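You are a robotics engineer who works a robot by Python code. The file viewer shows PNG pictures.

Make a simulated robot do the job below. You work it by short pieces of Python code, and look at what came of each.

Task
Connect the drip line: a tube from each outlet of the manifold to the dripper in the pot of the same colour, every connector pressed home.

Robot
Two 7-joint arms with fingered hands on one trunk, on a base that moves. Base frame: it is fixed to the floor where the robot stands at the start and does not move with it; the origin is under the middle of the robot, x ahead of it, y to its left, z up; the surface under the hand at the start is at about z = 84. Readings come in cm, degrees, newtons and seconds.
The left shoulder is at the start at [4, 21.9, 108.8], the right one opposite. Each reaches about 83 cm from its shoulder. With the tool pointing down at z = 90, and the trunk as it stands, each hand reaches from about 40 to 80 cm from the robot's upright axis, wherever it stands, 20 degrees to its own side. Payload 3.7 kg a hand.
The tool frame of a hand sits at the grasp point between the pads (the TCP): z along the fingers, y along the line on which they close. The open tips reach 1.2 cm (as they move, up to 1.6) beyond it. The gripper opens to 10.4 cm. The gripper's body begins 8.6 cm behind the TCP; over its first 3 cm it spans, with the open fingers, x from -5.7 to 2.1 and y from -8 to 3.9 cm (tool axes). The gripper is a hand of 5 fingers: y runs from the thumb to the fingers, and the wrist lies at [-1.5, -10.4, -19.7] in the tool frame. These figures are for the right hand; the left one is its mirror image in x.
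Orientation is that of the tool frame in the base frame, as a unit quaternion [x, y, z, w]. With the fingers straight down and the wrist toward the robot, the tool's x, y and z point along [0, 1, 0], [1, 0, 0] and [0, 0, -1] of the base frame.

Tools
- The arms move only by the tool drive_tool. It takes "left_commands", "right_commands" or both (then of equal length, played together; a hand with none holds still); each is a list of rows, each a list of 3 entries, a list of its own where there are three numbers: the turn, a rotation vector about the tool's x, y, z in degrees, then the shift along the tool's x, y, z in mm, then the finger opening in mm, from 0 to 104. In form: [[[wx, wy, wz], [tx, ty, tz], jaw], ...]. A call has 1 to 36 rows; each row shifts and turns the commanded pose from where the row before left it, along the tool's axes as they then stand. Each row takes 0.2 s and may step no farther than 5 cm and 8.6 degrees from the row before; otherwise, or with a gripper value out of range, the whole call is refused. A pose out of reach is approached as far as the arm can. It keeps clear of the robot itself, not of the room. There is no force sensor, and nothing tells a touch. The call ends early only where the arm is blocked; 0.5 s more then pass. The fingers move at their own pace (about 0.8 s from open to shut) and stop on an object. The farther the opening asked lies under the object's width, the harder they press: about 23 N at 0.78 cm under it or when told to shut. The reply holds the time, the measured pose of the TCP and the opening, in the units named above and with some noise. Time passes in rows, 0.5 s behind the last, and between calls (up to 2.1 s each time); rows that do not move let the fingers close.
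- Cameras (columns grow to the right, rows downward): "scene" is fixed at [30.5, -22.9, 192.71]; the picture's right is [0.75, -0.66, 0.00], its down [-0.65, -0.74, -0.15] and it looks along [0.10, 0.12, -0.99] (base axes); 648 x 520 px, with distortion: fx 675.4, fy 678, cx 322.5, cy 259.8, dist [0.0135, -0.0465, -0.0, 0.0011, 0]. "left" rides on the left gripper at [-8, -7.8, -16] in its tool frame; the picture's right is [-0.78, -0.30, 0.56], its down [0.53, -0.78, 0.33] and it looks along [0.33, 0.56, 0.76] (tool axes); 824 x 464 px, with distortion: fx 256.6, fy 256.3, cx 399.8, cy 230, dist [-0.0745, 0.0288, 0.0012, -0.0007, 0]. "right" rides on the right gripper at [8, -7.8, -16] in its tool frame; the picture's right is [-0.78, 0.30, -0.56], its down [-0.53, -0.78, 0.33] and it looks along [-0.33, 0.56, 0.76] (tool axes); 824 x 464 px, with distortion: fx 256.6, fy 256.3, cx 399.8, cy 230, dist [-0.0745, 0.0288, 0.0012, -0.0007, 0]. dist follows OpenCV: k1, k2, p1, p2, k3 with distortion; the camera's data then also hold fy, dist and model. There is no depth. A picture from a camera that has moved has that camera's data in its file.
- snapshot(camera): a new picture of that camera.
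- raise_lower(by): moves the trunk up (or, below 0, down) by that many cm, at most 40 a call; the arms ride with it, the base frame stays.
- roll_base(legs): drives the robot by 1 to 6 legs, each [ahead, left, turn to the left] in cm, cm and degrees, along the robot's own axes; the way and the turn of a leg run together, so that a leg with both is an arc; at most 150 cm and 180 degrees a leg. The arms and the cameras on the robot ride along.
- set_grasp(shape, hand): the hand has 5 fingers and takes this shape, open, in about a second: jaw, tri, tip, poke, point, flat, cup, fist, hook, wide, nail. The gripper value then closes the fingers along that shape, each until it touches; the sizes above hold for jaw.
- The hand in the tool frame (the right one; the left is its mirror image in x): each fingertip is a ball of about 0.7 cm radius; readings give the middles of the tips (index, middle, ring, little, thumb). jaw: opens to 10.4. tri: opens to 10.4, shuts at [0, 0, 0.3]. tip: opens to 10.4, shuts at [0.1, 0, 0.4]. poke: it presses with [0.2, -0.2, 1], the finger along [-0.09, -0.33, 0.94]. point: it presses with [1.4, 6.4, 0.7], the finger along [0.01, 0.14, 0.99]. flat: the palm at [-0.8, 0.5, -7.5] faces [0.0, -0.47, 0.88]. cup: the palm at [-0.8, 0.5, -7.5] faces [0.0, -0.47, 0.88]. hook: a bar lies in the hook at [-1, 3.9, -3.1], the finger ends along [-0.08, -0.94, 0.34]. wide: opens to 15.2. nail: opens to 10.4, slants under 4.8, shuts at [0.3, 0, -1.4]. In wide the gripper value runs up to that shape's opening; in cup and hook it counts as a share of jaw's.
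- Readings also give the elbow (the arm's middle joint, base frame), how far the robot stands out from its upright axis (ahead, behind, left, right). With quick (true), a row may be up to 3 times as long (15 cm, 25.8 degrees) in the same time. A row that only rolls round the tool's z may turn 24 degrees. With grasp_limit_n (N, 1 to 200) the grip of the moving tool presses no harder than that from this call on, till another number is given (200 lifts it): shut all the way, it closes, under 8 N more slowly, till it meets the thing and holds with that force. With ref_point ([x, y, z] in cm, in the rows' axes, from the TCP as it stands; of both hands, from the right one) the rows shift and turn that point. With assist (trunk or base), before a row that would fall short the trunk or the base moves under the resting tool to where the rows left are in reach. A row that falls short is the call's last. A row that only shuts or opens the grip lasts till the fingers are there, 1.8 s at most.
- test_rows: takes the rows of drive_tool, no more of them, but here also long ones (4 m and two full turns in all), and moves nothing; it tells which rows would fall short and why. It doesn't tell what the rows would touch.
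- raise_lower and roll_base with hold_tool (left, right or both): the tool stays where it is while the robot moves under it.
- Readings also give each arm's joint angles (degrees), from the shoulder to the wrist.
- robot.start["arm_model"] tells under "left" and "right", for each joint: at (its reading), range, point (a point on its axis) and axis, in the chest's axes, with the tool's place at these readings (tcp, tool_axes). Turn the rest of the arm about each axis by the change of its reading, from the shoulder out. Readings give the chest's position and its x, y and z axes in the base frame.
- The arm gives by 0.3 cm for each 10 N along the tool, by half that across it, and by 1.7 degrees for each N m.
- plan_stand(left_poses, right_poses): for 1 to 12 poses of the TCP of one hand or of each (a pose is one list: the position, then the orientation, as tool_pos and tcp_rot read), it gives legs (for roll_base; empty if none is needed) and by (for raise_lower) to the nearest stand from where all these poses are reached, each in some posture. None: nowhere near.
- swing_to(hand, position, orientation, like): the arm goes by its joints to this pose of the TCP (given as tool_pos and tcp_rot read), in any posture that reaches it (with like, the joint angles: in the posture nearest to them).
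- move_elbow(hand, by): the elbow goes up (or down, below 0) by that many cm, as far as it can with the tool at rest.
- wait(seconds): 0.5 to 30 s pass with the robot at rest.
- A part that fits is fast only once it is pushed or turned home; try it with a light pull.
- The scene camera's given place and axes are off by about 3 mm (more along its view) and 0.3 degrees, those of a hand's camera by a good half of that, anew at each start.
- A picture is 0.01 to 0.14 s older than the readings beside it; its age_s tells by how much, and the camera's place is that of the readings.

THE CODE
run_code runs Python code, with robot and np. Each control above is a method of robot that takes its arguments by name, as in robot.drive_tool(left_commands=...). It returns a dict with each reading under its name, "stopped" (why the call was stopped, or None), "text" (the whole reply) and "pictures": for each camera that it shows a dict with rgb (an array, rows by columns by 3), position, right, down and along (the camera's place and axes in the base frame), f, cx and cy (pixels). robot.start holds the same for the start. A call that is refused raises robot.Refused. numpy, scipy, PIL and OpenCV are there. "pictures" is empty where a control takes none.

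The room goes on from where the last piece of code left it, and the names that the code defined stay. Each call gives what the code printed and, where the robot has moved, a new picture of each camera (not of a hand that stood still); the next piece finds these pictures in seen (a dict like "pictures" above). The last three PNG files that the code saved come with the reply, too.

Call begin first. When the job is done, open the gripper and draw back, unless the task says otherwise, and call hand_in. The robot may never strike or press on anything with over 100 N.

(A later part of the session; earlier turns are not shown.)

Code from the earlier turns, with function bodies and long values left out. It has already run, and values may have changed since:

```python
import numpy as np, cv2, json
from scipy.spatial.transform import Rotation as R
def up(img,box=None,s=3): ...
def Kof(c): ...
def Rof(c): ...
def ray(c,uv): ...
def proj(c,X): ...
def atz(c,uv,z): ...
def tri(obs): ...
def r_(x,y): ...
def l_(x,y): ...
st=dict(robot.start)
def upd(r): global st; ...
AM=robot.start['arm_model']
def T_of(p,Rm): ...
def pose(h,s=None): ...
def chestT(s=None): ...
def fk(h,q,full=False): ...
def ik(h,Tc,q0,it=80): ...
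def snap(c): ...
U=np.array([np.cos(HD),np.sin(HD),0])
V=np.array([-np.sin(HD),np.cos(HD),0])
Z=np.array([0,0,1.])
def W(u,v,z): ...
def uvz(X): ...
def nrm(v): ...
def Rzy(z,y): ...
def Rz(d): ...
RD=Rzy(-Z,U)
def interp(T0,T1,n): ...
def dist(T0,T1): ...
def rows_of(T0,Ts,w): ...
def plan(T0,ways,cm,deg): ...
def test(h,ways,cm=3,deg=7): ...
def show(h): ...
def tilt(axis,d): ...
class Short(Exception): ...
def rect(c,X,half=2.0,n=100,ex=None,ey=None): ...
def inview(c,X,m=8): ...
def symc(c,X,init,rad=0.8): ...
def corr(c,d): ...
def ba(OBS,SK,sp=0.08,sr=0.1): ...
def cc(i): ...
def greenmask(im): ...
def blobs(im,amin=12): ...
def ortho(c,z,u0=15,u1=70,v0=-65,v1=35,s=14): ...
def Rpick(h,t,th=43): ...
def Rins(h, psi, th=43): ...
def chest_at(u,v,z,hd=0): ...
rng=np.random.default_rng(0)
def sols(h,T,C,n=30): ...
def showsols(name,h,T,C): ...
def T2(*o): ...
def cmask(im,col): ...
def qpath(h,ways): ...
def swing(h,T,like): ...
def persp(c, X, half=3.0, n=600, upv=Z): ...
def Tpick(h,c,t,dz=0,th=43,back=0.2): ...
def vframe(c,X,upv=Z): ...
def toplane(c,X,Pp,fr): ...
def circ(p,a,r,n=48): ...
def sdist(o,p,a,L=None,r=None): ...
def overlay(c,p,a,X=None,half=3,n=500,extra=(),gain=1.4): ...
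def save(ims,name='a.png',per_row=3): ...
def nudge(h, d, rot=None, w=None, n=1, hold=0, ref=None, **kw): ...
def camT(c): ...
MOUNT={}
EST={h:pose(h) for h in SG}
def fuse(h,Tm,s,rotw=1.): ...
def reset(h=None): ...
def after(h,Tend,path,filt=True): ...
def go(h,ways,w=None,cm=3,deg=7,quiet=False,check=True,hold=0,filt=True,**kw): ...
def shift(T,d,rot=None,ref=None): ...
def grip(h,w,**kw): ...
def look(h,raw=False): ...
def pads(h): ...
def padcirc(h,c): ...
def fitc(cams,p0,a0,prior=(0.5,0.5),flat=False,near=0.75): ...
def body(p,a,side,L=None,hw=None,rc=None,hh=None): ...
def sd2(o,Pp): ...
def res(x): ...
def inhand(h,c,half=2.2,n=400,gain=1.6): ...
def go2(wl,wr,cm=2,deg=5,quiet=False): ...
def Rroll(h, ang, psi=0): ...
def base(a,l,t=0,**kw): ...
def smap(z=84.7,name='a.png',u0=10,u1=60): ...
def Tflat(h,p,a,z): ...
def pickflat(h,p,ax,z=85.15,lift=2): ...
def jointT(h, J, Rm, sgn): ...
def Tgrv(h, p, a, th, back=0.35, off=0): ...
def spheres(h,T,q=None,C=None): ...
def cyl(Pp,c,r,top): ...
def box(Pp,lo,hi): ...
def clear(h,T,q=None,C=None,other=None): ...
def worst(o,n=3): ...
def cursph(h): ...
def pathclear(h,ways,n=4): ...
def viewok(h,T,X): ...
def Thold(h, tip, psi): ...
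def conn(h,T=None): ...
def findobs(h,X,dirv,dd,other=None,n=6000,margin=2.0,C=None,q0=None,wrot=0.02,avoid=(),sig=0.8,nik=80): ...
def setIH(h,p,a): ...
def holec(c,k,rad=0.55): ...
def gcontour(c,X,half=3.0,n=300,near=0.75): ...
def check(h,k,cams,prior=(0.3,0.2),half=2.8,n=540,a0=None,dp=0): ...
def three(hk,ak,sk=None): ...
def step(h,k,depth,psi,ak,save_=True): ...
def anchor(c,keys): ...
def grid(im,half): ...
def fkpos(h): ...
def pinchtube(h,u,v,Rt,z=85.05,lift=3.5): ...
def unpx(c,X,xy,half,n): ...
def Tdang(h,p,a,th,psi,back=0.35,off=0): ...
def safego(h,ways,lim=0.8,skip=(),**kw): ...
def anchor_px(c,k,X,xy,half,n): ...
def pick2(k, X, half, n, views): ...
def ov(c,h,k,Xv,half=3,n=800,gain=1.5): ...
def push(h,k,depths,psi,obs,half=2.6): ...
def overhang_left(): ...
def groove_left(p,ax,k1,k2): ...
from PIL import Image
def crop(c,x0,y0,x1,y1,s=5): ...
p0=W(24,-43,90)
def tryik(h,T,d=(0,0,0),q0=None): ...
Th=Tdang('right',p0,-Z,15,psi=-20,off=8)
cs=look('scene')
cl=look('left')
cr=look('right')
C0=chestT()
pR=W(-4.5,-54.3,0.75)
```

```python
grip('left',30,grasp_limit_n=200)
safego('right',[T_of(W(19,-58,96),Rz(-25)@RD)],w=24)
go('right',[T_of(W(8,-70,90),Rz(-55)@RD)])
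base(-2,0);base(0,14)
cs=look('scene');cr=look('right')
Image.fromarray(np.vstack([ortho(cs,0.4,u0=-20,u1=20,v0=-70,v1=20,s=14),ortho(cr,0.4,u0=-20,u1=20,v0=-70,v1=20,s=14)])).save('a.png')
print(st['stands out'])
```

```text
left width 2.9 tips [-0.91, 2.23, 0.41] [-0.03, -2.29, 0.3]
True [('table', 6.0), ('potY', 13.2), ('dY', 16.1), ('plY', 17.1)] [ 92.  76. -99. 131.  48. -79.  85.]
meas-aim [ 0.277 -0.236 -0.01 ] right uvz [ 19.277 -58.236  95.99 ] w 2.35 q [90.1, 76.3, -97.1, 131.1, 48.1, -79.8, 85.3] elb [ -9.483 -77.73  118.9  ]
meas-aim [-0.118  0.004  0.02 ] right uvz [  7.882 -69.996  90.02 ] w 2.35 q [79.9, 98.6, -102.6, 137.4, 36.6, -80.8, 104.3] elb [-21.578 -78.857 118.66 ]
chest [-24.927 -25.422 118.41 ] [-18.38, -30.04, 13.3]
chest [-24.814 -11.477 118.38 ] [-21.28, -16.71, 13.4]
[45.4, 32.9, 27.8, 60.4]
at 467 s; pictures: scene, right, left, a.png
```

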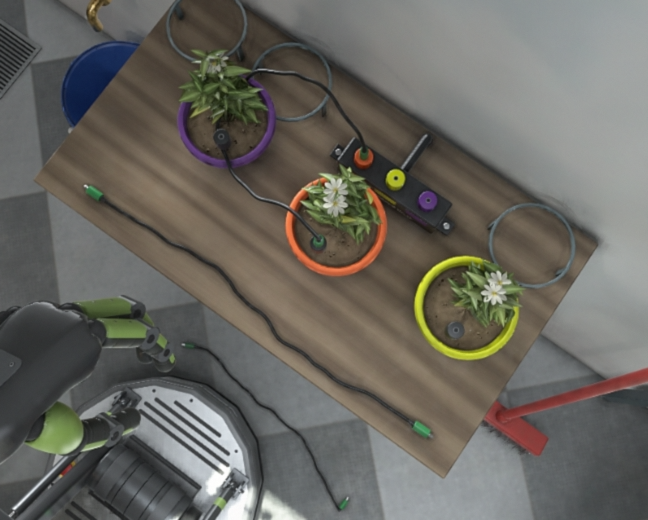

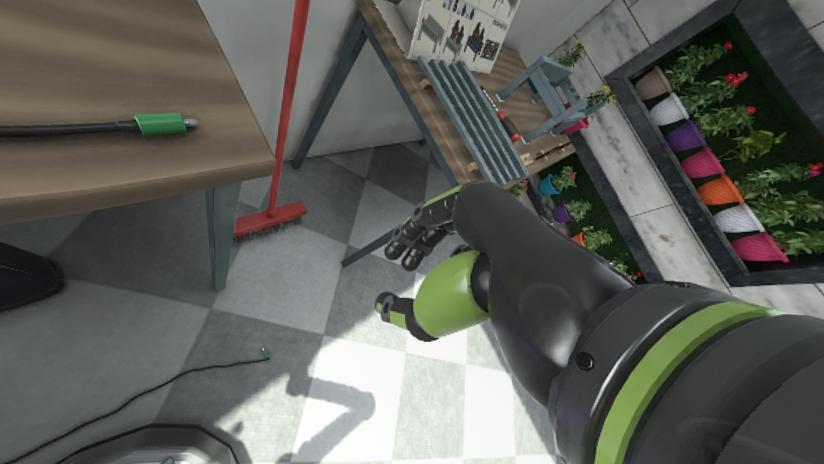

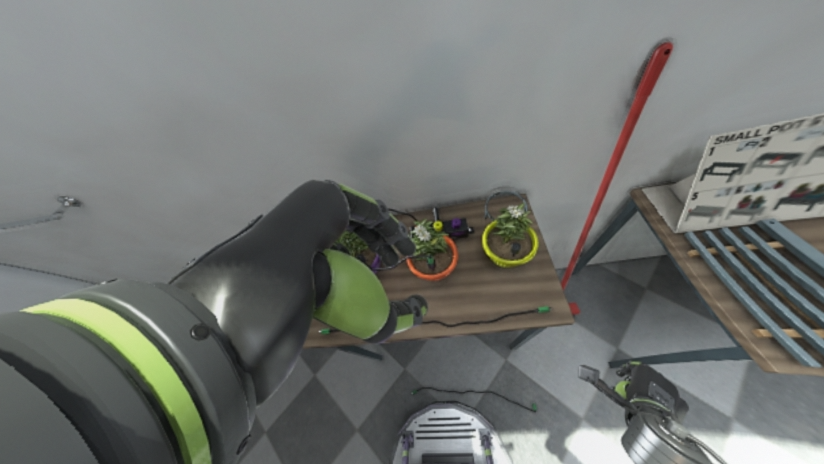

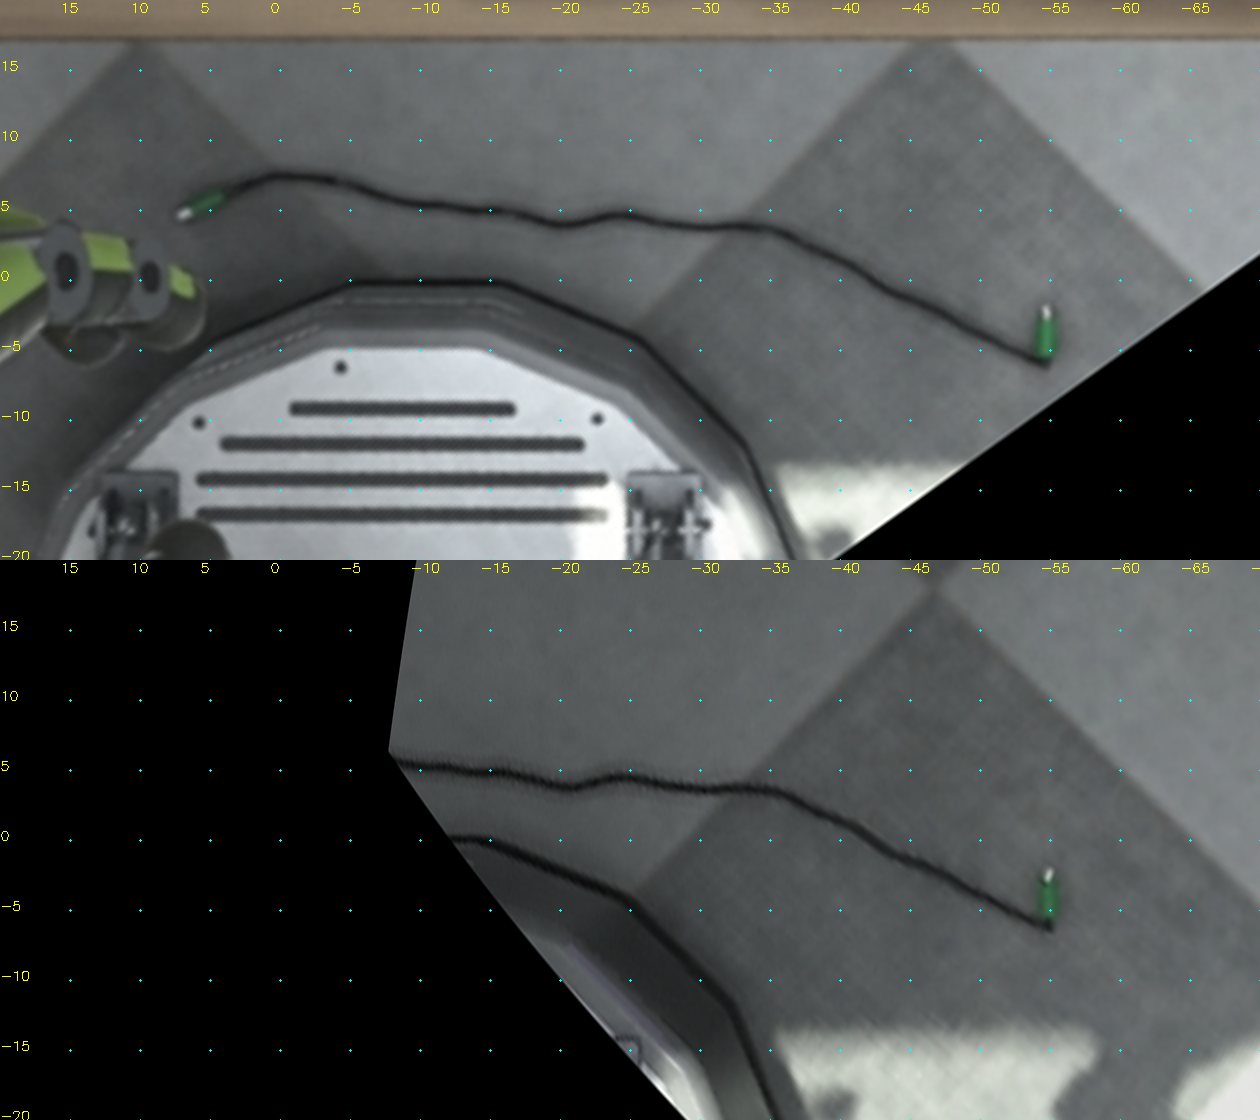

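```python
RF=Rz(-90)@RD
go('right',[T_of(W(0,-60,75),Rz(-70)@RD),T_of(W(-3,-57,58),RF)])
for i in range(2):
    r=upd(robot.raise_lower(by=-10));reset();print(r['stopped'],uvz(st['chest position']),st['stands out'],st['trunk travel left (down, up)'])
    if st['stands out'][1]>36: break
```

```text
meas-aim [ 0.083 -0.095 -0.13 ] right uvz [ -2.917 -57.095  57.87 ] w 2.35 q [33.4, 59.3, -106.0, 91.0, 21.8, -68.7, 166.8] elb [-11.638 -59.461 103.06 ]
STOPPED: the arm was blocked (the scanner: something stands in the trunk's way); the commanded pose is now the measured one
the arm was blocked (the scanner: something stands in the trunk's way); the commanded pose is now the measured one [-24.84  -11.584 111.99 ] [45.3, 37.0, 27.7, 55.3] [-35.7, 11.5]
at 473 s; pictures: scene, right, left
```

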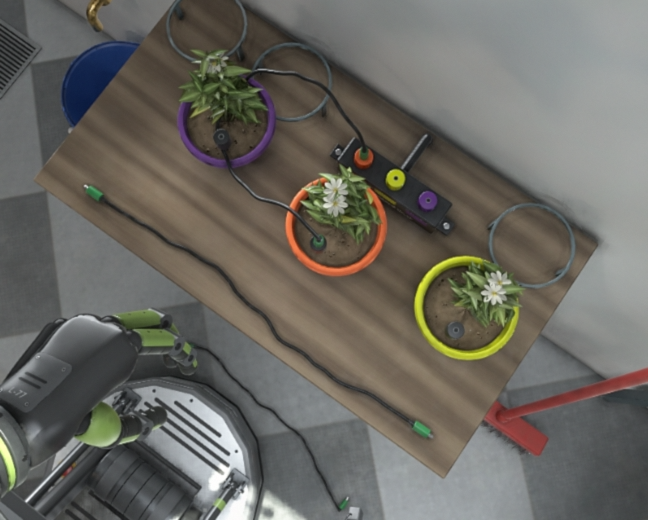

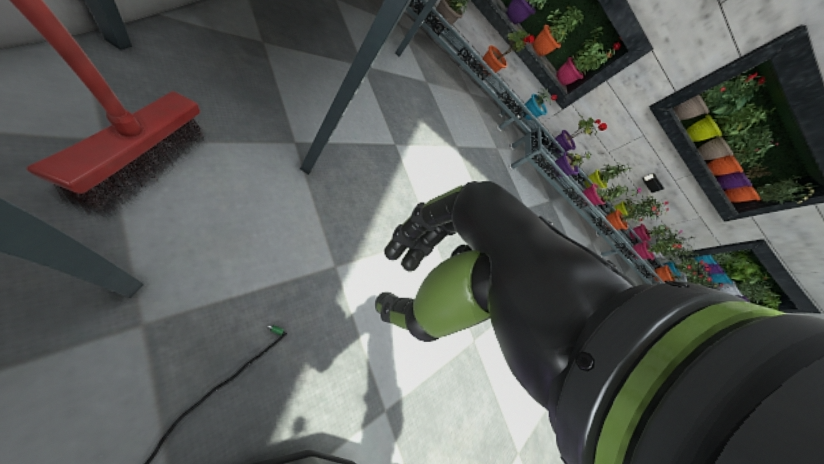

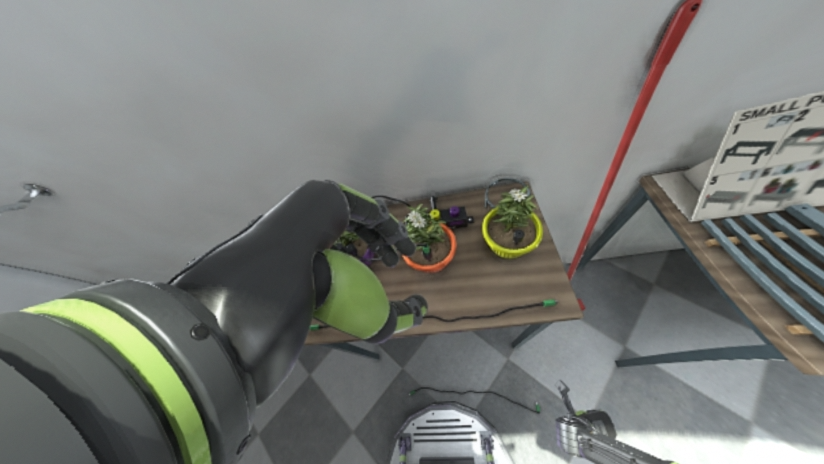

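```python
r=upd(robot.raise_lower(by=7));reset();print(st['stands out'])
go('right',[T_of(W(0,-60,75),Rz(-70)@RD)])
C0=chestT()
cands=[]
for yaw in (40,70,100,130):
    T=T_of(W(-10,35,120),Rz(yaw)@RD);print(yaw,tryik('left',T),uvz((T@MOUNT['left'])[:3,2]).round(2))
```

```text
[45.5, 32.5, 27.7, 55.3]
meas-aim [0.153 0.032 0.13 ] right uvz [  0.153 -59.968  75.13 ] w 2.35 q [43.4, 87.6, -100.0, 121.2, 16.8, -70.5, 138.9] elb [-19.032 -64.719 116.4  ]
40 (True, 2.0, array([  98.,  124.,  -35.,  133.,  101., -113.,   46.])) [ 0.21  0.61 -0.76]
70 (False, 1.0, array([ 169.,   49., -146.,  143.,  108., -114.,  133.])) [-0.12  0.64 -0.76]
100 (False, 1.0, array([ 169.,   44., -146.,  143.,  122., -114.,  165.])) [-0.43  0.49 -0.76]
130 (False, 1.0, array([ 169.,   46., -146.,  143.,  132., -114.,  171.])) [-0.61  0.21 -0.76]
at 476 s; pictures: scene, right, left
```

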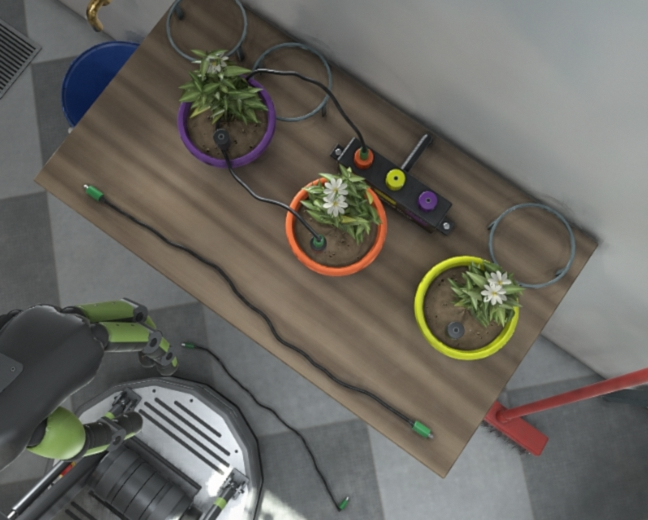

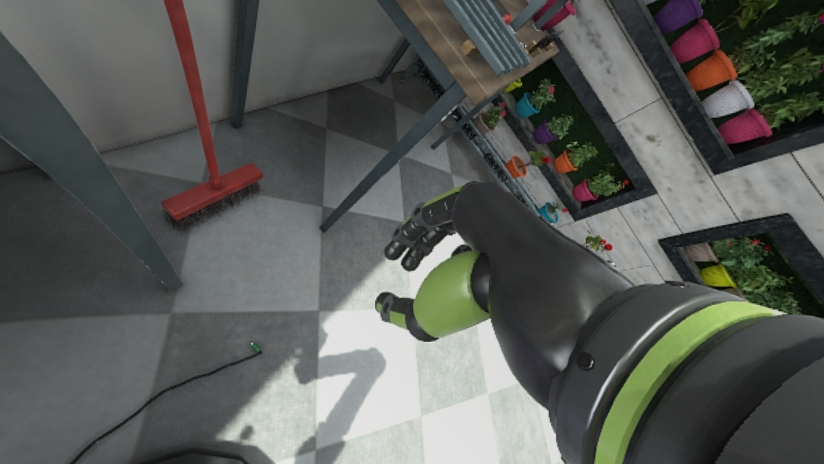

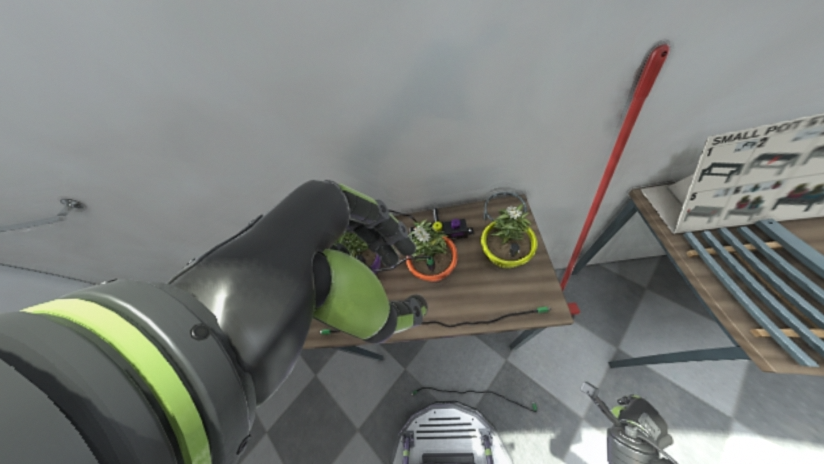

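```python
def seek(h,Xs,boxlo,boxhi,n=40000,sig=45):
    C=chestT();q0=np.array(st[h+'_joint angles']);rg=np.array(AM[h]['range']);best=[]
    for i in range(n):
        q=q0+rng.normal(0,sig,7)
        if ((q<rg[:,0]+10)|(q>rg[:,1]-10)).any() or q[5]>-12: continue
        T=C@fk(h,q)
        if not all(viewok(h,T,X)[0] for X in Xs): continue
        Pp,r=spheres(h,T,q,C)
        if (Pp-r[:,None]<boxlo).any() or (Pp+r[:,None]>boxhi).any(): continue
        cam=uvz((T@MOUNT[h])[:3,3]);best.append((np.linalg.norm(q-q0),q,T,cam))
    best.sort(key=lambda x:x[0]);return best
import time;t0=time.time()
b=seek('right',[W(-70,-15,45)],np.array([-48,-80,30]),np.array([15,-36,170]),n=25000)
print(len(b),time.time()-t0)
for s,q,T,cam in b[:8]: print(round(s),q.round(0),uvz(T[:3,3]).round(0),cam.round(0),uvz(T[:3,2]).round(2),uvz(T[:3,1]).round(2),np.round(viewok('right',T,W(-70,-15,45))[1]))
```

```text
48 3.075525999069214
53 [  21.   93. -126.  113.   35.  -36.  143.] [-41. -56.  72.] [-24. -57.  82.] [-0.53  0.47 -0.7 ] [-0.24 -0.88 -0.41] [250. 415.]
60 [  22.   98. -116.  126.   33.  -47.   95.] [-36. -53.  76.] [-22. -46.  86.] [-0.83  0.21 -0.52] [ 0.32 -0.58 -0.75] [100. 310.]
61 [  28.  108. -114.  121.   53.  -52.  105.] [-35. -60.  79.] [-18. -57.  87.] [-0.67  0.39 -0.63] [-0.08 -0.88 -0.47] [179. 403.]
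63 [ -8.  85. -82. 132.  34. -57. 119.] [-33. -43.  74.] [-17. -39.  85.] [-0.72  0.42 -0.55] [ 0.16 -0.68 -0.72] [249. 327.]
63 [ 31.  72. -97. 113.  70. -90. 121.] [-24. -48.  73.] [ -5. -44.  77.] [-0.83  0.32 -0.46] [-0.16 -0.92 -0.35] [215. 368.]
64 [  23.  100. -106.  126.   34.  -24.  106.] [-23. -48.  74.] [-13. -47.  90.] [-0.47  0.54 -0.7 ] [ 0.45 -0.54 -0.72] [281. 417.]
65 [-12.  79. -85. 116.  45. -67. 136.] [-42. -51.  71.] [-23. -49.  76.] [-0.76  0.35 -0.54] [-0.22 -0.93 -0.3 ] [175. 406.]
65 [  21.   70. -106.  101.   50.  -38.  110.] [-24. -45.  61.] [ -9. -44.  74.] [-0.6   0.51 -0.61] [ 0.19 -0.65 -0.74] [293. 418.]
at 476 s; pictures: none, as the robot has not moved
```

```python
Tback=EST['right'].copy()
Tl=b[1][2].copy();Tl=shift(Tl,W(5,-4,0)-W(0,0,0))
go('right',[T_of(W(-14,-62,74),Rz(-85)@RD),Tl])
cb=look('right');Image.fromarray(cv2.resize(cb['rgb'],None,fx=1.7,fy=1.7,interpolation=cv2.INTER_CUBIC)).save('a.png')
Image.fromarray(ortho(cb,0,u0=-140,u1=-20,v0=-120,v1=60,s=7)).save('b.png')
```

```text
meas-aim [-0.01  -0.189  0.062] right uvz [-31.16  -57.526  75.61 ] w 2.36 q [18.4, 100.1, -101.8, 120.2, 49.7, -47.0, 78.0] elb [-22.321 -64.706 122.1  ]
at 480 s; pictures: scene, right, a.png, b.png
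```

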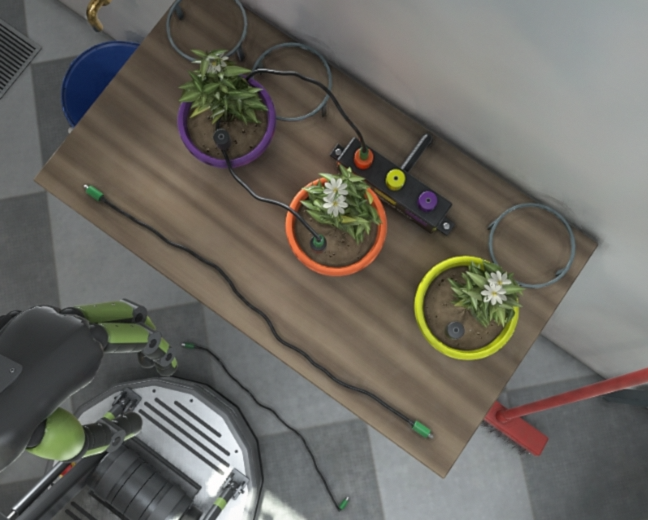

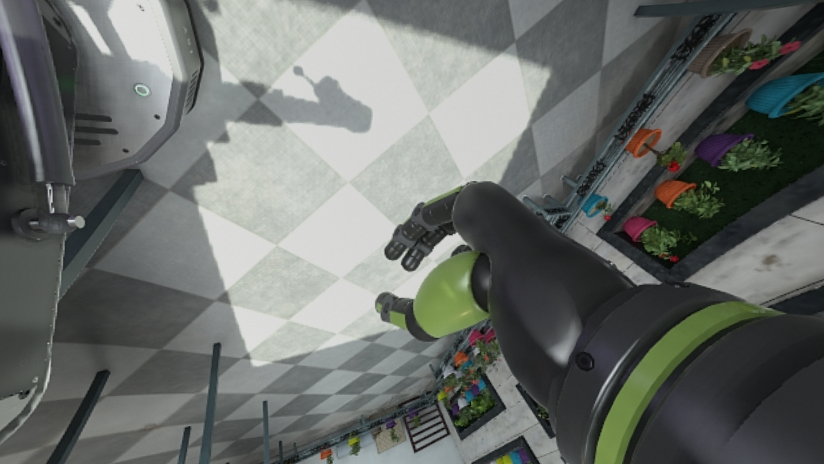

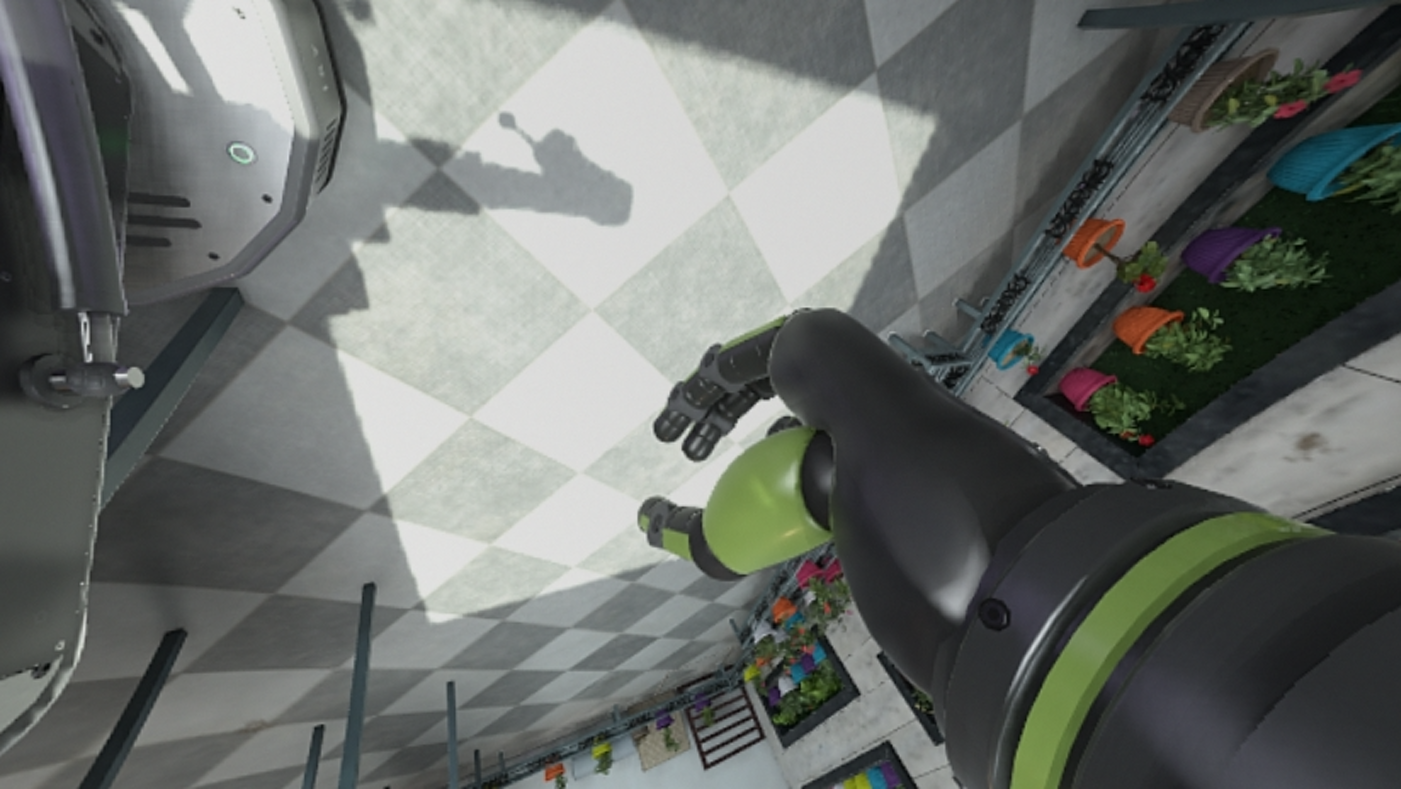

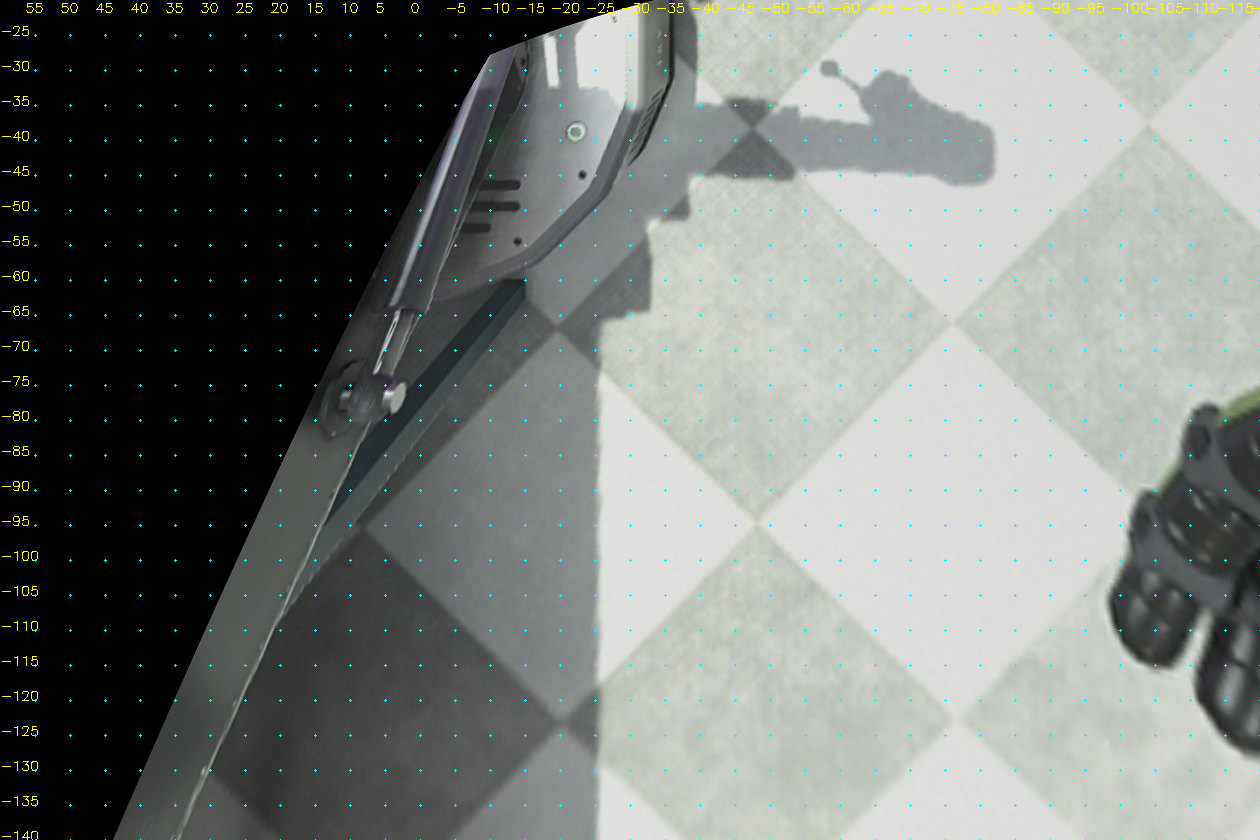

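```python
pR=W(-3.7,-54.7,0.75);Tp=T_of(pR,RF)
rgR=np.array(AM['right']['range'])
for hd in (15,25,35):
  for au,av in ((-30,-22),(-28,-20),(-26,-18),(-32,-26)):
    C=T_of(W(au,av,76.6),Rz(13.6+hd))
    q,ok=ik('right',np.linalg.inv(C)@Tp,np.array([0,16,-10,37,-34,-41,128.]))
    wr=uvz(RF@[-1.5,-10.4,-19.7]+pR);a=np.radians(hd)
    Lg=np.array([-59-au,-16-av]);lat=-np.sin(a)*Lg[0]+np.cos(a)*Lg[1]
    print(hd,au,av,ok,q.round(0),'wrist r',np.hypot(wr[0]-au,wr[1]-av).round(1),'corner: dist',np.linalg.norm(Lg).round(1),'lateral',lat.round(1))
```

```text
15 -30 -22 True [ -6.   9.  -6.  42. -33. -55. 135.] wrist r 33.4 corner: dist 29.6 lateral 13.3
15 -28 -20 True [-10.  10.  -6.  45. -32. -53. 135.] wrist r 33.3 corner: dist 31.3 lateral 11.9
15 -26 -18 True [-13.  12.  -5.  46. -31. -51. 135.] wrist r 33.5 corner: dist 33.1 lateral 10.5
15 -32 -26 True [ -1.   5.  -8.  39. -35. -57. 137.] wrist r 32.5 corner: dist 28.8 lateral 16.6
25 -30 -22 True [-13.  10.  -2.  47. -28. -55. 139.] wrist r 33.4 corner: dist 29.6 lateral 17.7
25 -28 -20 True [-17.  11.  -1.  48. -28. -53. 139.] wrist r 33.3 corner: dist 31.3 lateral 16.7
25 -26 -18 True [-20.  12.  -1.  48. -28. -50. 140.] wrist r 33.5 corner: dist 33.1 lateral 15.8
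25 -32 -26 True [ -9.   7.  -3.  45. -30. -58. 139.] wrist r 32.5 corner: dist 28.8 lateral 20.5
35 -30 -22 True [-20.  10.   3.  48. -24. -53. 143.] wrist r 33.4 corner: dist 29.6 lateral 21.5
35 -28 -20 True [-23.  11.   3.  48. -24. -51. 144.] wrist r 33.3 corner: dist 31.3 lateral 21.1
35 -26 -18 True [-25.  11.   3.  48. -25. -48. 146.] wrist r 33.5 corner: dist 33.1 lateral 20.6
35 -32 -26 True [-16.   8.   2.  48. -26. -57. 143.] wrist r 32.5 corner: dist 28.8 lateral 23.7
at 480 s; pictures: none, as the robot has not moved
```

```python
go('right',[T_of(W(-20,-59,72),Rz(-110)@RD)])
base(-3,-7);base(0,0,32)
print(uvz(EST['right'][:3,3]),uvz(EST['left'][:3,3]))
go('right',[T_of(W(-3.7,-56,58),RF)])
for by in (-12,-15,-15):
    r=upd(robot.raise_lower(by=by));reset();print(r['stopped'],uvz(st['chest position']),st['stands out'],st['trunk travel left (down, up)'],uvz(EST['right'][:3,3]))
    if r['stopped']: break
```

```text
Traceback (most recent call last):
  File "code117", line 1, in <module>
    go('right',[T_of(W(-20,-59,72),Rz(-110)@RD)])
    ~~^^^^^^^^^^^^^^^^^^^^^^^^^^^^^^^^^^^^^^^^^^^
  File "code23", line 24, in go
    if 'every row is in reach' not in t: raise Short(t)
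                                         ^^^^^^^^^^^^^^
Short: right hand would fall short: row 12, 13 (row 12: joint 7 at its end (1 is at the shoulder); short by 0.8 cm and 6.0 degrees; another posture of the arm reaches the last pose; with assist the robot looks for a place from which the rows are in reach)
right fingertips at the last pose, as now bent (base frame): [[-4.9, -63.9, 71.6], [-6.7, -63.7, 71.7], [-8.0, -61.0, 77.5], [-9.1, -60.7, 78.1], [-5.4, -60.0, 71.7]]
at 480 s; pictures: scene
```

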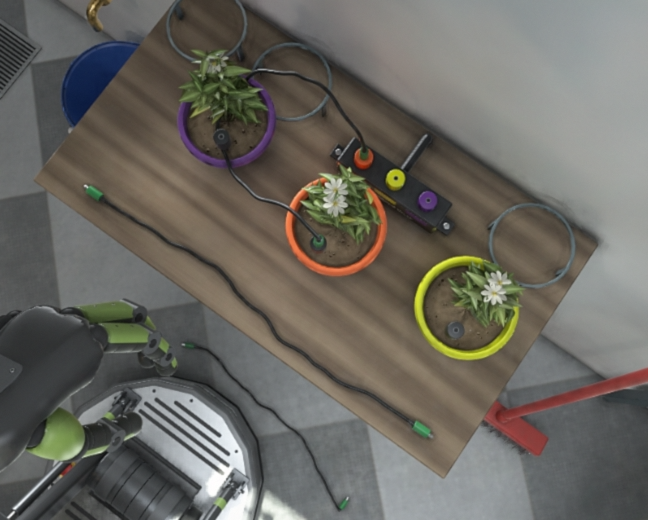

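```python
go('right',[T_of(W(-20,-59,70),Rz(-85)@RD)])
base(-3,-7);base(0,0,32)
print(uvz(EST['right'][:3,3]),uvz(EST['left'][:3,3]))
C0=chestT()
for z in (44,48,52,56,60):
    print(z,tryik('right',T_of(W(-3.7,-55,z),RF),q0=np.array([-23,11,3,48,-24,-51,144.])))
```

```text
meas-aim [0.02  0.014 0.04 ] right uvz [-19.98  -58.986  70.04 ] w 2.36 q [-48.6, 81.7, -40.9, 121.9, -7.1, -74.2, 173.1] elb [-24.169 -64.434 114.28 ]
chest [-28.024 -18.746 119.3  ] [-23.06, -24.38, 13.7]
STOPPED: stopped in leg 1: the robot was blocked (the scanner: something stands in the base's way); the commanded pose is now the measured one
chest [-27.771 -18.509 119.22 ] [-22.65, -24.22, 26.7]
[-12.319 -63.422  70.05 ] [ 12.959 -17.837 144.62 ]
44 (True, 35.0, array([-10.,  12.,  -7.,  47., -30., -54., 132.]))
48 (True, 37.0, array([-18.,  14.,  -5.,  65., -26., -62., 126.]))
52 (True, 38.0, array([-24.,  15.,  -4.,  78., -23., -69., 122.]))
56 (True, 38.0, array([-28.,  17.,  -2.,  90., -21., -76., 119.]))
60 (True, 33.0, array([-32.,  18.,  -1., 100., -19., -82., 117.]))
at 491 s; pictures: scene, right, left
```

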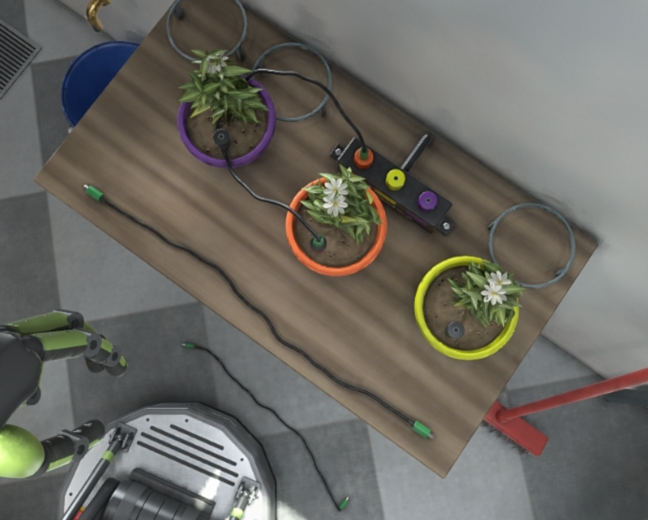

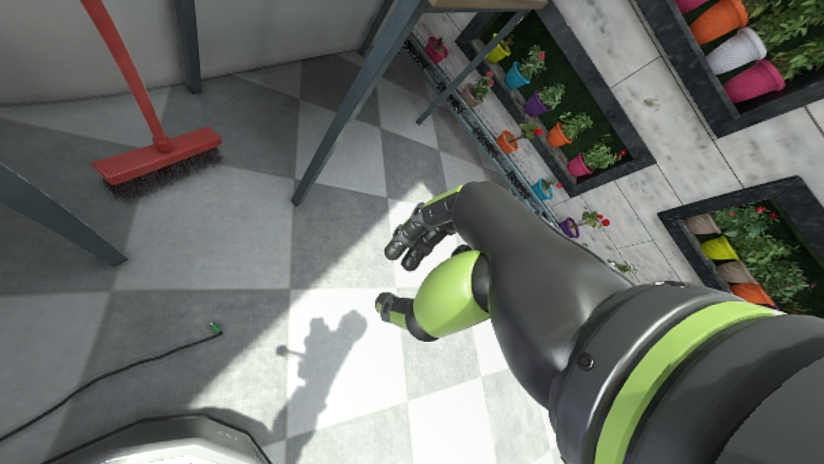

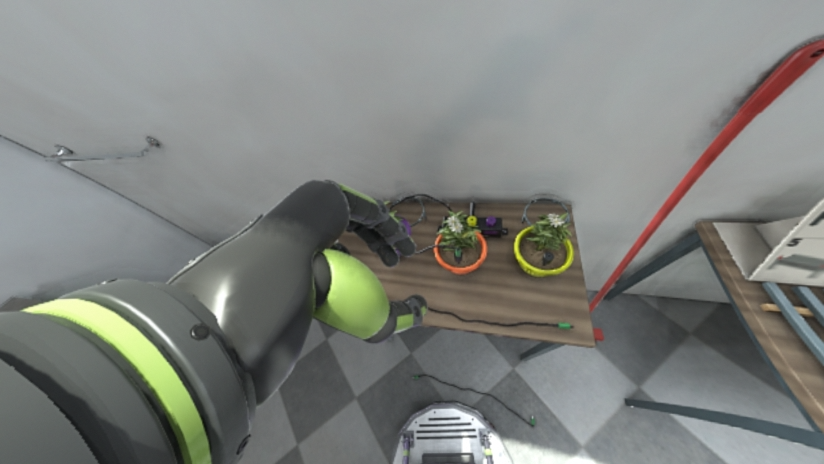

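```python
def baseto(u,v,hd=None,**kw):
    x,y,th=st['robot x, y, heading'];d=W(u,v,0)[:2]-np.array(st['chest position'][:2]);a=np.radians(th)
    return base(float(d@[np.cos(a),np.sin(a)]),float(d@[-np.sin(a),np.cos(a)]),0,**kw)
def turnto(hd,**kw): return base(0,0,float(13.6+hd-st['robot x, y, heading'][2]),**kw)
r=upd(robot.raise_lower(by=3.5));reset();print(st['stands out'])
baseto(-25,-21.5)
print(uvz(EST['right'][:3,3]))
turnto(38)
print(uvz(EST['right'][:3,3]),uvz(EST['left'][:3,3]),st['stands out'])
```

```text
[45.3, 29.6, 27.7, 60.4]
chest [-24.782 -21.804 122.65 ] [-19.05, -26.65, 26.4]
[ -9.41  -66.708  73.36 ]
chest [-24.917 -21.555 122.58 ] [-19.53, -26.92, 51.7]
[  8.288 -55.731  73.49 ] [ 11.732  -3.517 148.   ] [45.3, 29.6, 27.6, 60.5]
at 496 s; pictures: scene, right, left
```

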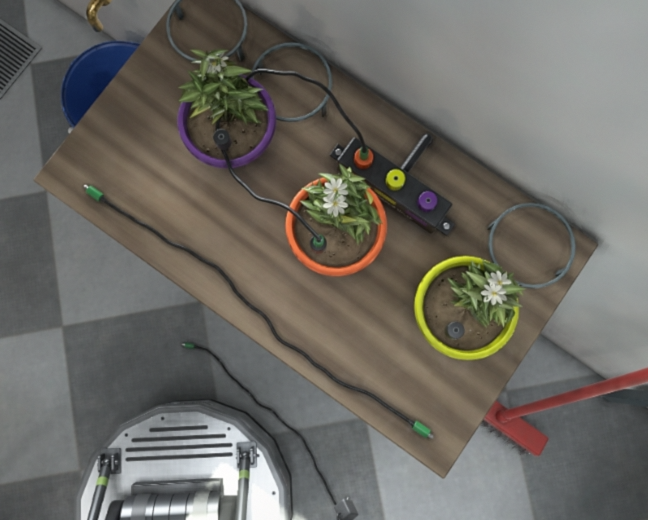

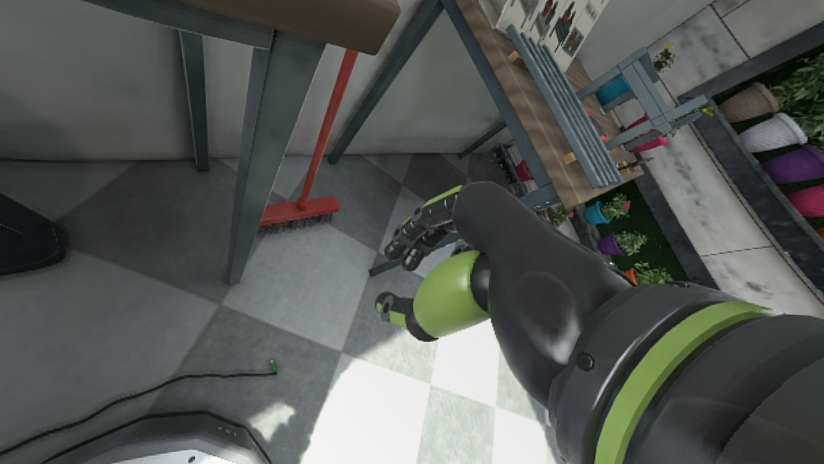

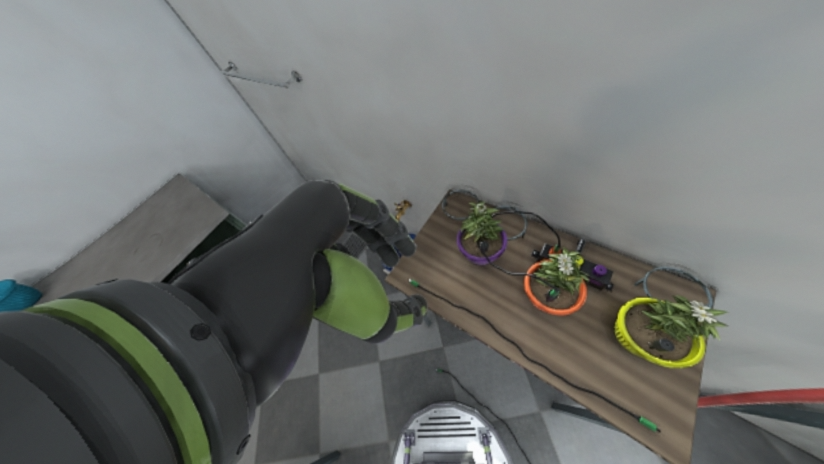

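```python
baseto(-27,-19)
C0=chestT()
Th=T_of(W(-3.7,-55,56),RF)
print(tryik('right',Th,q0=np.array([-23,11,3,48,-24,-51,144.])))
go('right',[T_of(W(2,-55,60),Rz(-50)@RD)])
q_=tryik('right',Th,q0=np.array([-23,11,3,48,-24,-51,144.]))[2]
swing('right',Th,q_);reset()
for by in (-14,-15,-16):
    r=upd(robot.raise_lower(by=by));reset();print(r['stopped'],uvz(st['chest position']),st['stands out'],st['trunk travel left (down, up)'],uvz(EST['right'][:3,3]))
    if r['stopped']: break
```

```text
chest [-27.241 -18.658 122.55 ] [-22.21, -24.88, 51.7]
(True, 22.0, array([-44.,  12.,   8.,  83., -16., -64., 137.]))
meas-aim [ 0.149 -0.378 -0.08 ] right uvz [  2.149 -55.378  59.92 ] w 2.36 q [-41.7, 52.2, -38.3, 91.0, -17.8, -62.0, 161.7] elb [ -5.186 -60.095 106.44 ]
right uvz [ -3.709 -55.01   55.98 ] w 2.36 q [-43.5, 9.3, 11.2, 83.1, -17.6, -63.5, 134.4] elb [-22.916 -50.281  98.9  ]
None [-27.359 -19.061 108.58 ] [45.1, 38.9, 27.7, 47.8] [-32.4, 14.8] [ -3.756 -54.906  42.01 ]
None [-27.117 -18.996  93.66 ] [45.2, 44.5, 27.7, 47.8] [-17.4, 29.8] [ -3.755 -55.112  27.09 ]
None [-27.264 -18.879  77.63 ] [45.2, 47.8, 27.7, 47.8] [-1.4, 45.8] [ -3.709 -55.051  11.07 ]
at 508 s; pictures: scene, right, left
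```

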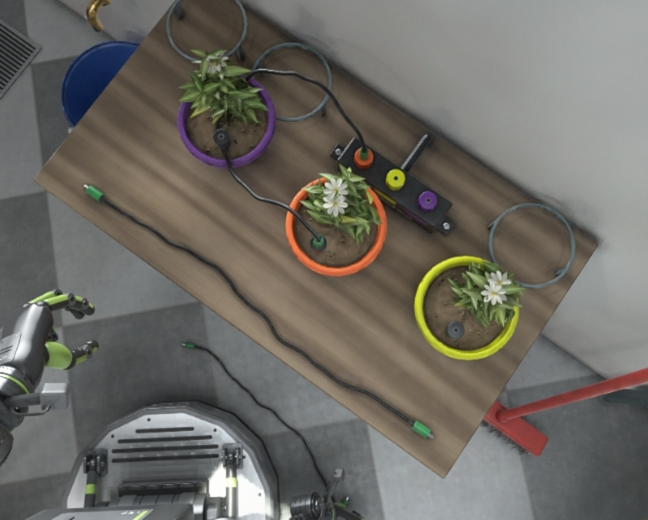

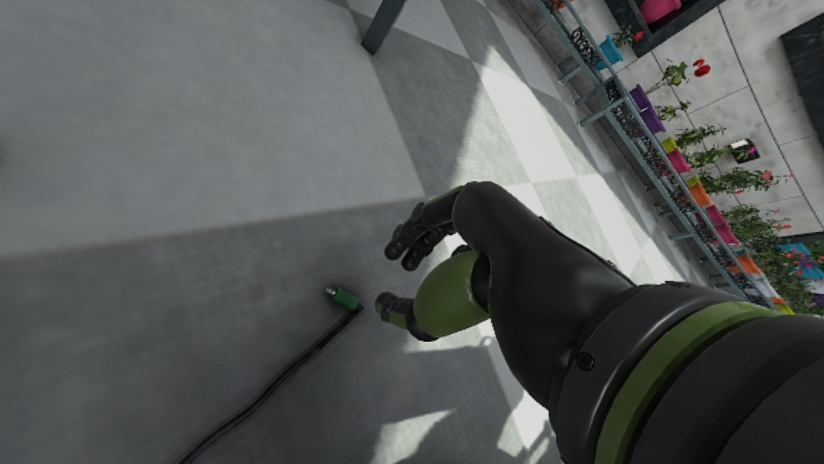

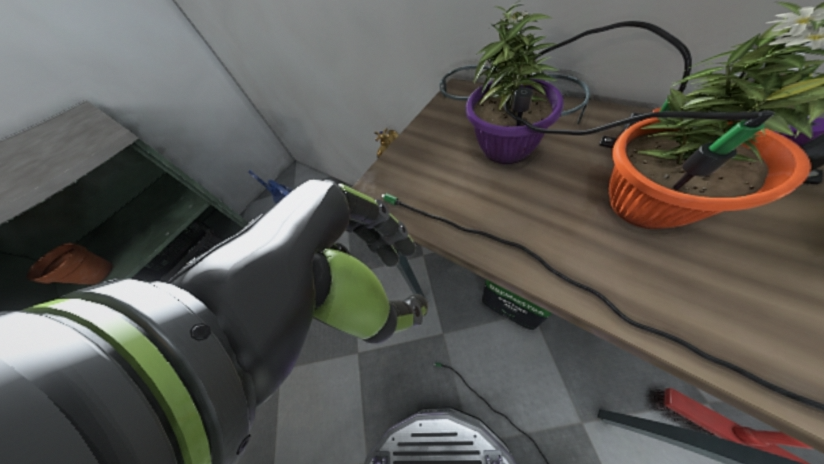

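```python
k1=look('right')
go('right',T_of(W(-8,-58,7),RF),w=24);k2=look('right')
go('right',T_of(W(-3.7,-54.8,3.5),RF));k3=look('right')
p,ax,q=fitc([k1,k2,k3],W(-3.8,-54.8,0.69),U,prior=(1,0.5),flat=True,near=1.0);print(uvz(p),uvz(ax),q)
save([overlay(k,p,ax,half=4,gain=2.5) for k in (k1,k2,k3)])
```

```text
meas-aim [0.045 0.025 0.1  ] right uvz [ -7.955 -57.975   7.1  ] w 2.36 q [-41.8, 10.6, 7.1, 68.1, -20.6, -52.4, 144.0] elb [-21.715 -50.294  53.51 ]
meas-aim [ 0.101 -0.052  0.02 ] right uvz [ -3.599 -54.852   3.52 ] w 2.36 q [-29.8, 10.5, 6.4, 55.9, -22.2, -52.1, 143.1] elb [-17.458 -46.9    49.73 ]
[ -4.164 -54.705   0.786] [1.    0.008 0.001] [0.063, 0.022, 0.045]
at 510 s; pictures: scene, right, a.png
```

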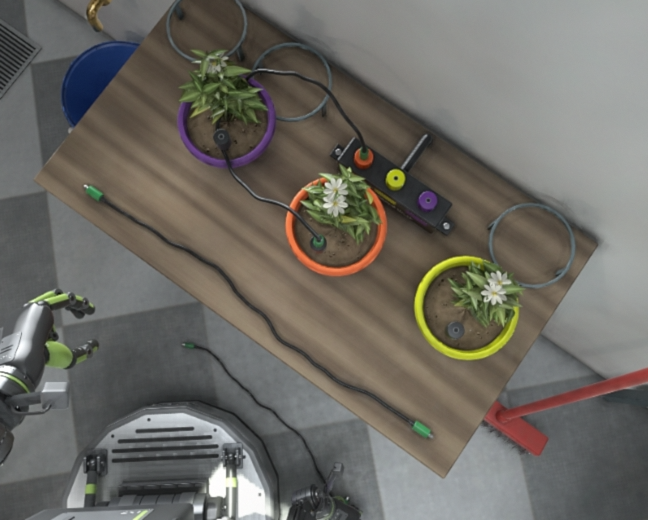

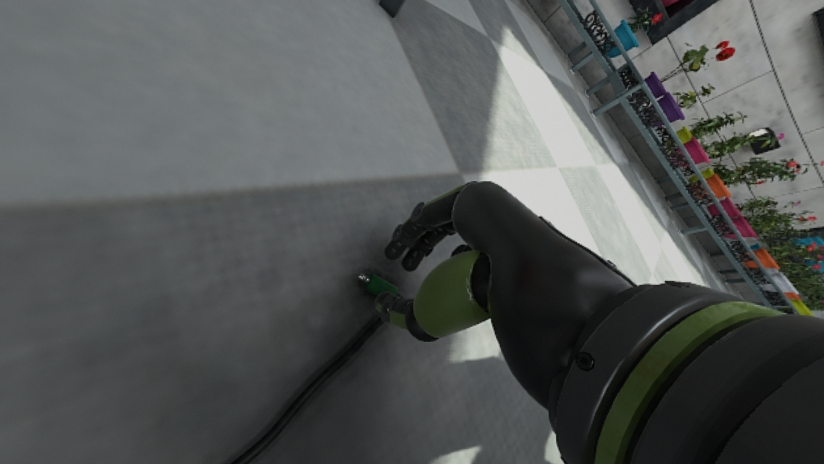

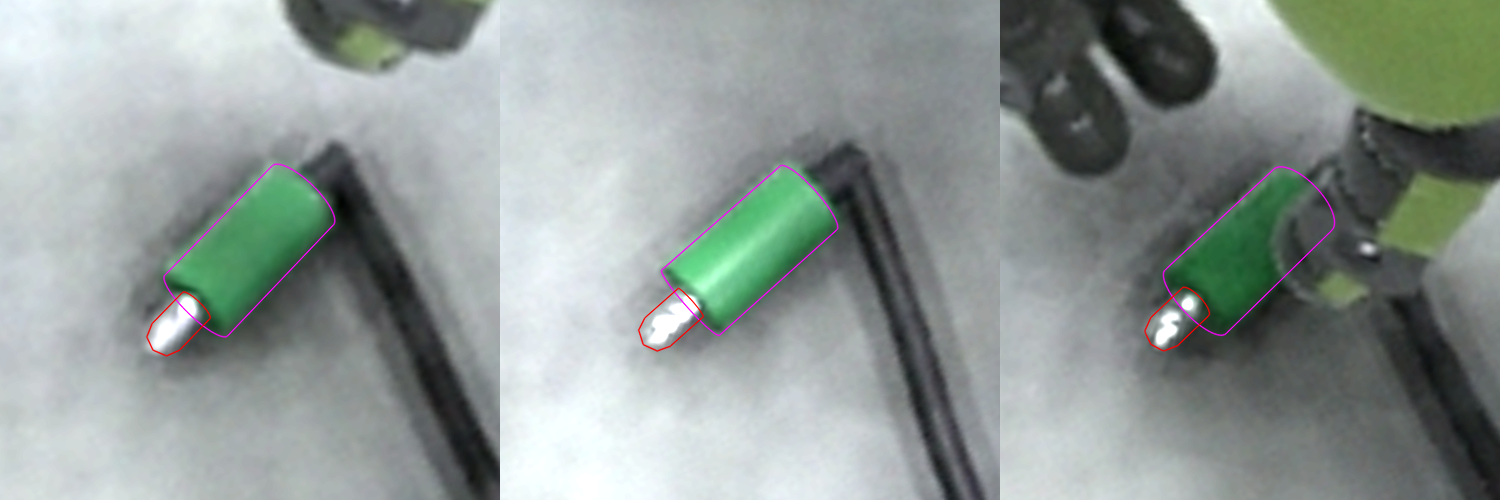

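```python
pf=p.copy();Tf=lambda z:T_of([pf[0],pf[1],z]+(-0.05*U-0.05*V),RF)
go('right',Tf(1.7),w=20,cm=1,quiet=True)
go('right',Tf(0.8),cm=0.4,filt=False)
c_=look('right');ims=[inhand('right',c_,half=3,gain=3)]
print(st['right_fingertips'])
grip('right',0,grasp_limit_n=10);upd(robot.wait(seconds=0.5))
ims.append(inhand('right',look('right'),half=3,gain=3))
go('right',[Tf(2.2),Tf(8)],cm=0.8)
c_=look('right');ims.append(inhand('right',c_,half=3,gain=3));print(st['right_fingertips']);save(ims)
```

```text
meas-aim [ 0.065 -0.159  0.4  ] right uvz [ -4.149 -54.914   1.2  ] w 2.05 q [-24.5, 10.1, 5.6, 44.2, -26.0, -46.0, 147.3] elb [-15.634 -44.975  48.46 ]
[[0.83, 1.75, 0.43], [-0.96, 1.73, 0.43], [-2.5, -0.68, -5.55], [-3.76, -0.72, -6.11], [0.05, -1.8, 0.31]]
right width 0.64 tips [0.95, 0.87, 0.4] [-0.15, -1.53, 0.39]
meas-aim [-0.136  0.034 -0.21 ] right uvz [ -4.349 -54.722   7.79 ] w 0.62 q [-39.1, 10.5, 7.4, 73.5, -19.0, -59.9, 139.5] elb [-20.778 -49.482  51.85 ]
[[0.88, 0.92, 0.38], [-0.83, 0.96, 0.35], [-2.53, -0.38, -6.56], [-3.65, -0.48, -6.96], [-0.16, -1.44, 0.42]]
at 516 s; pictures: scene, right, a.png
```

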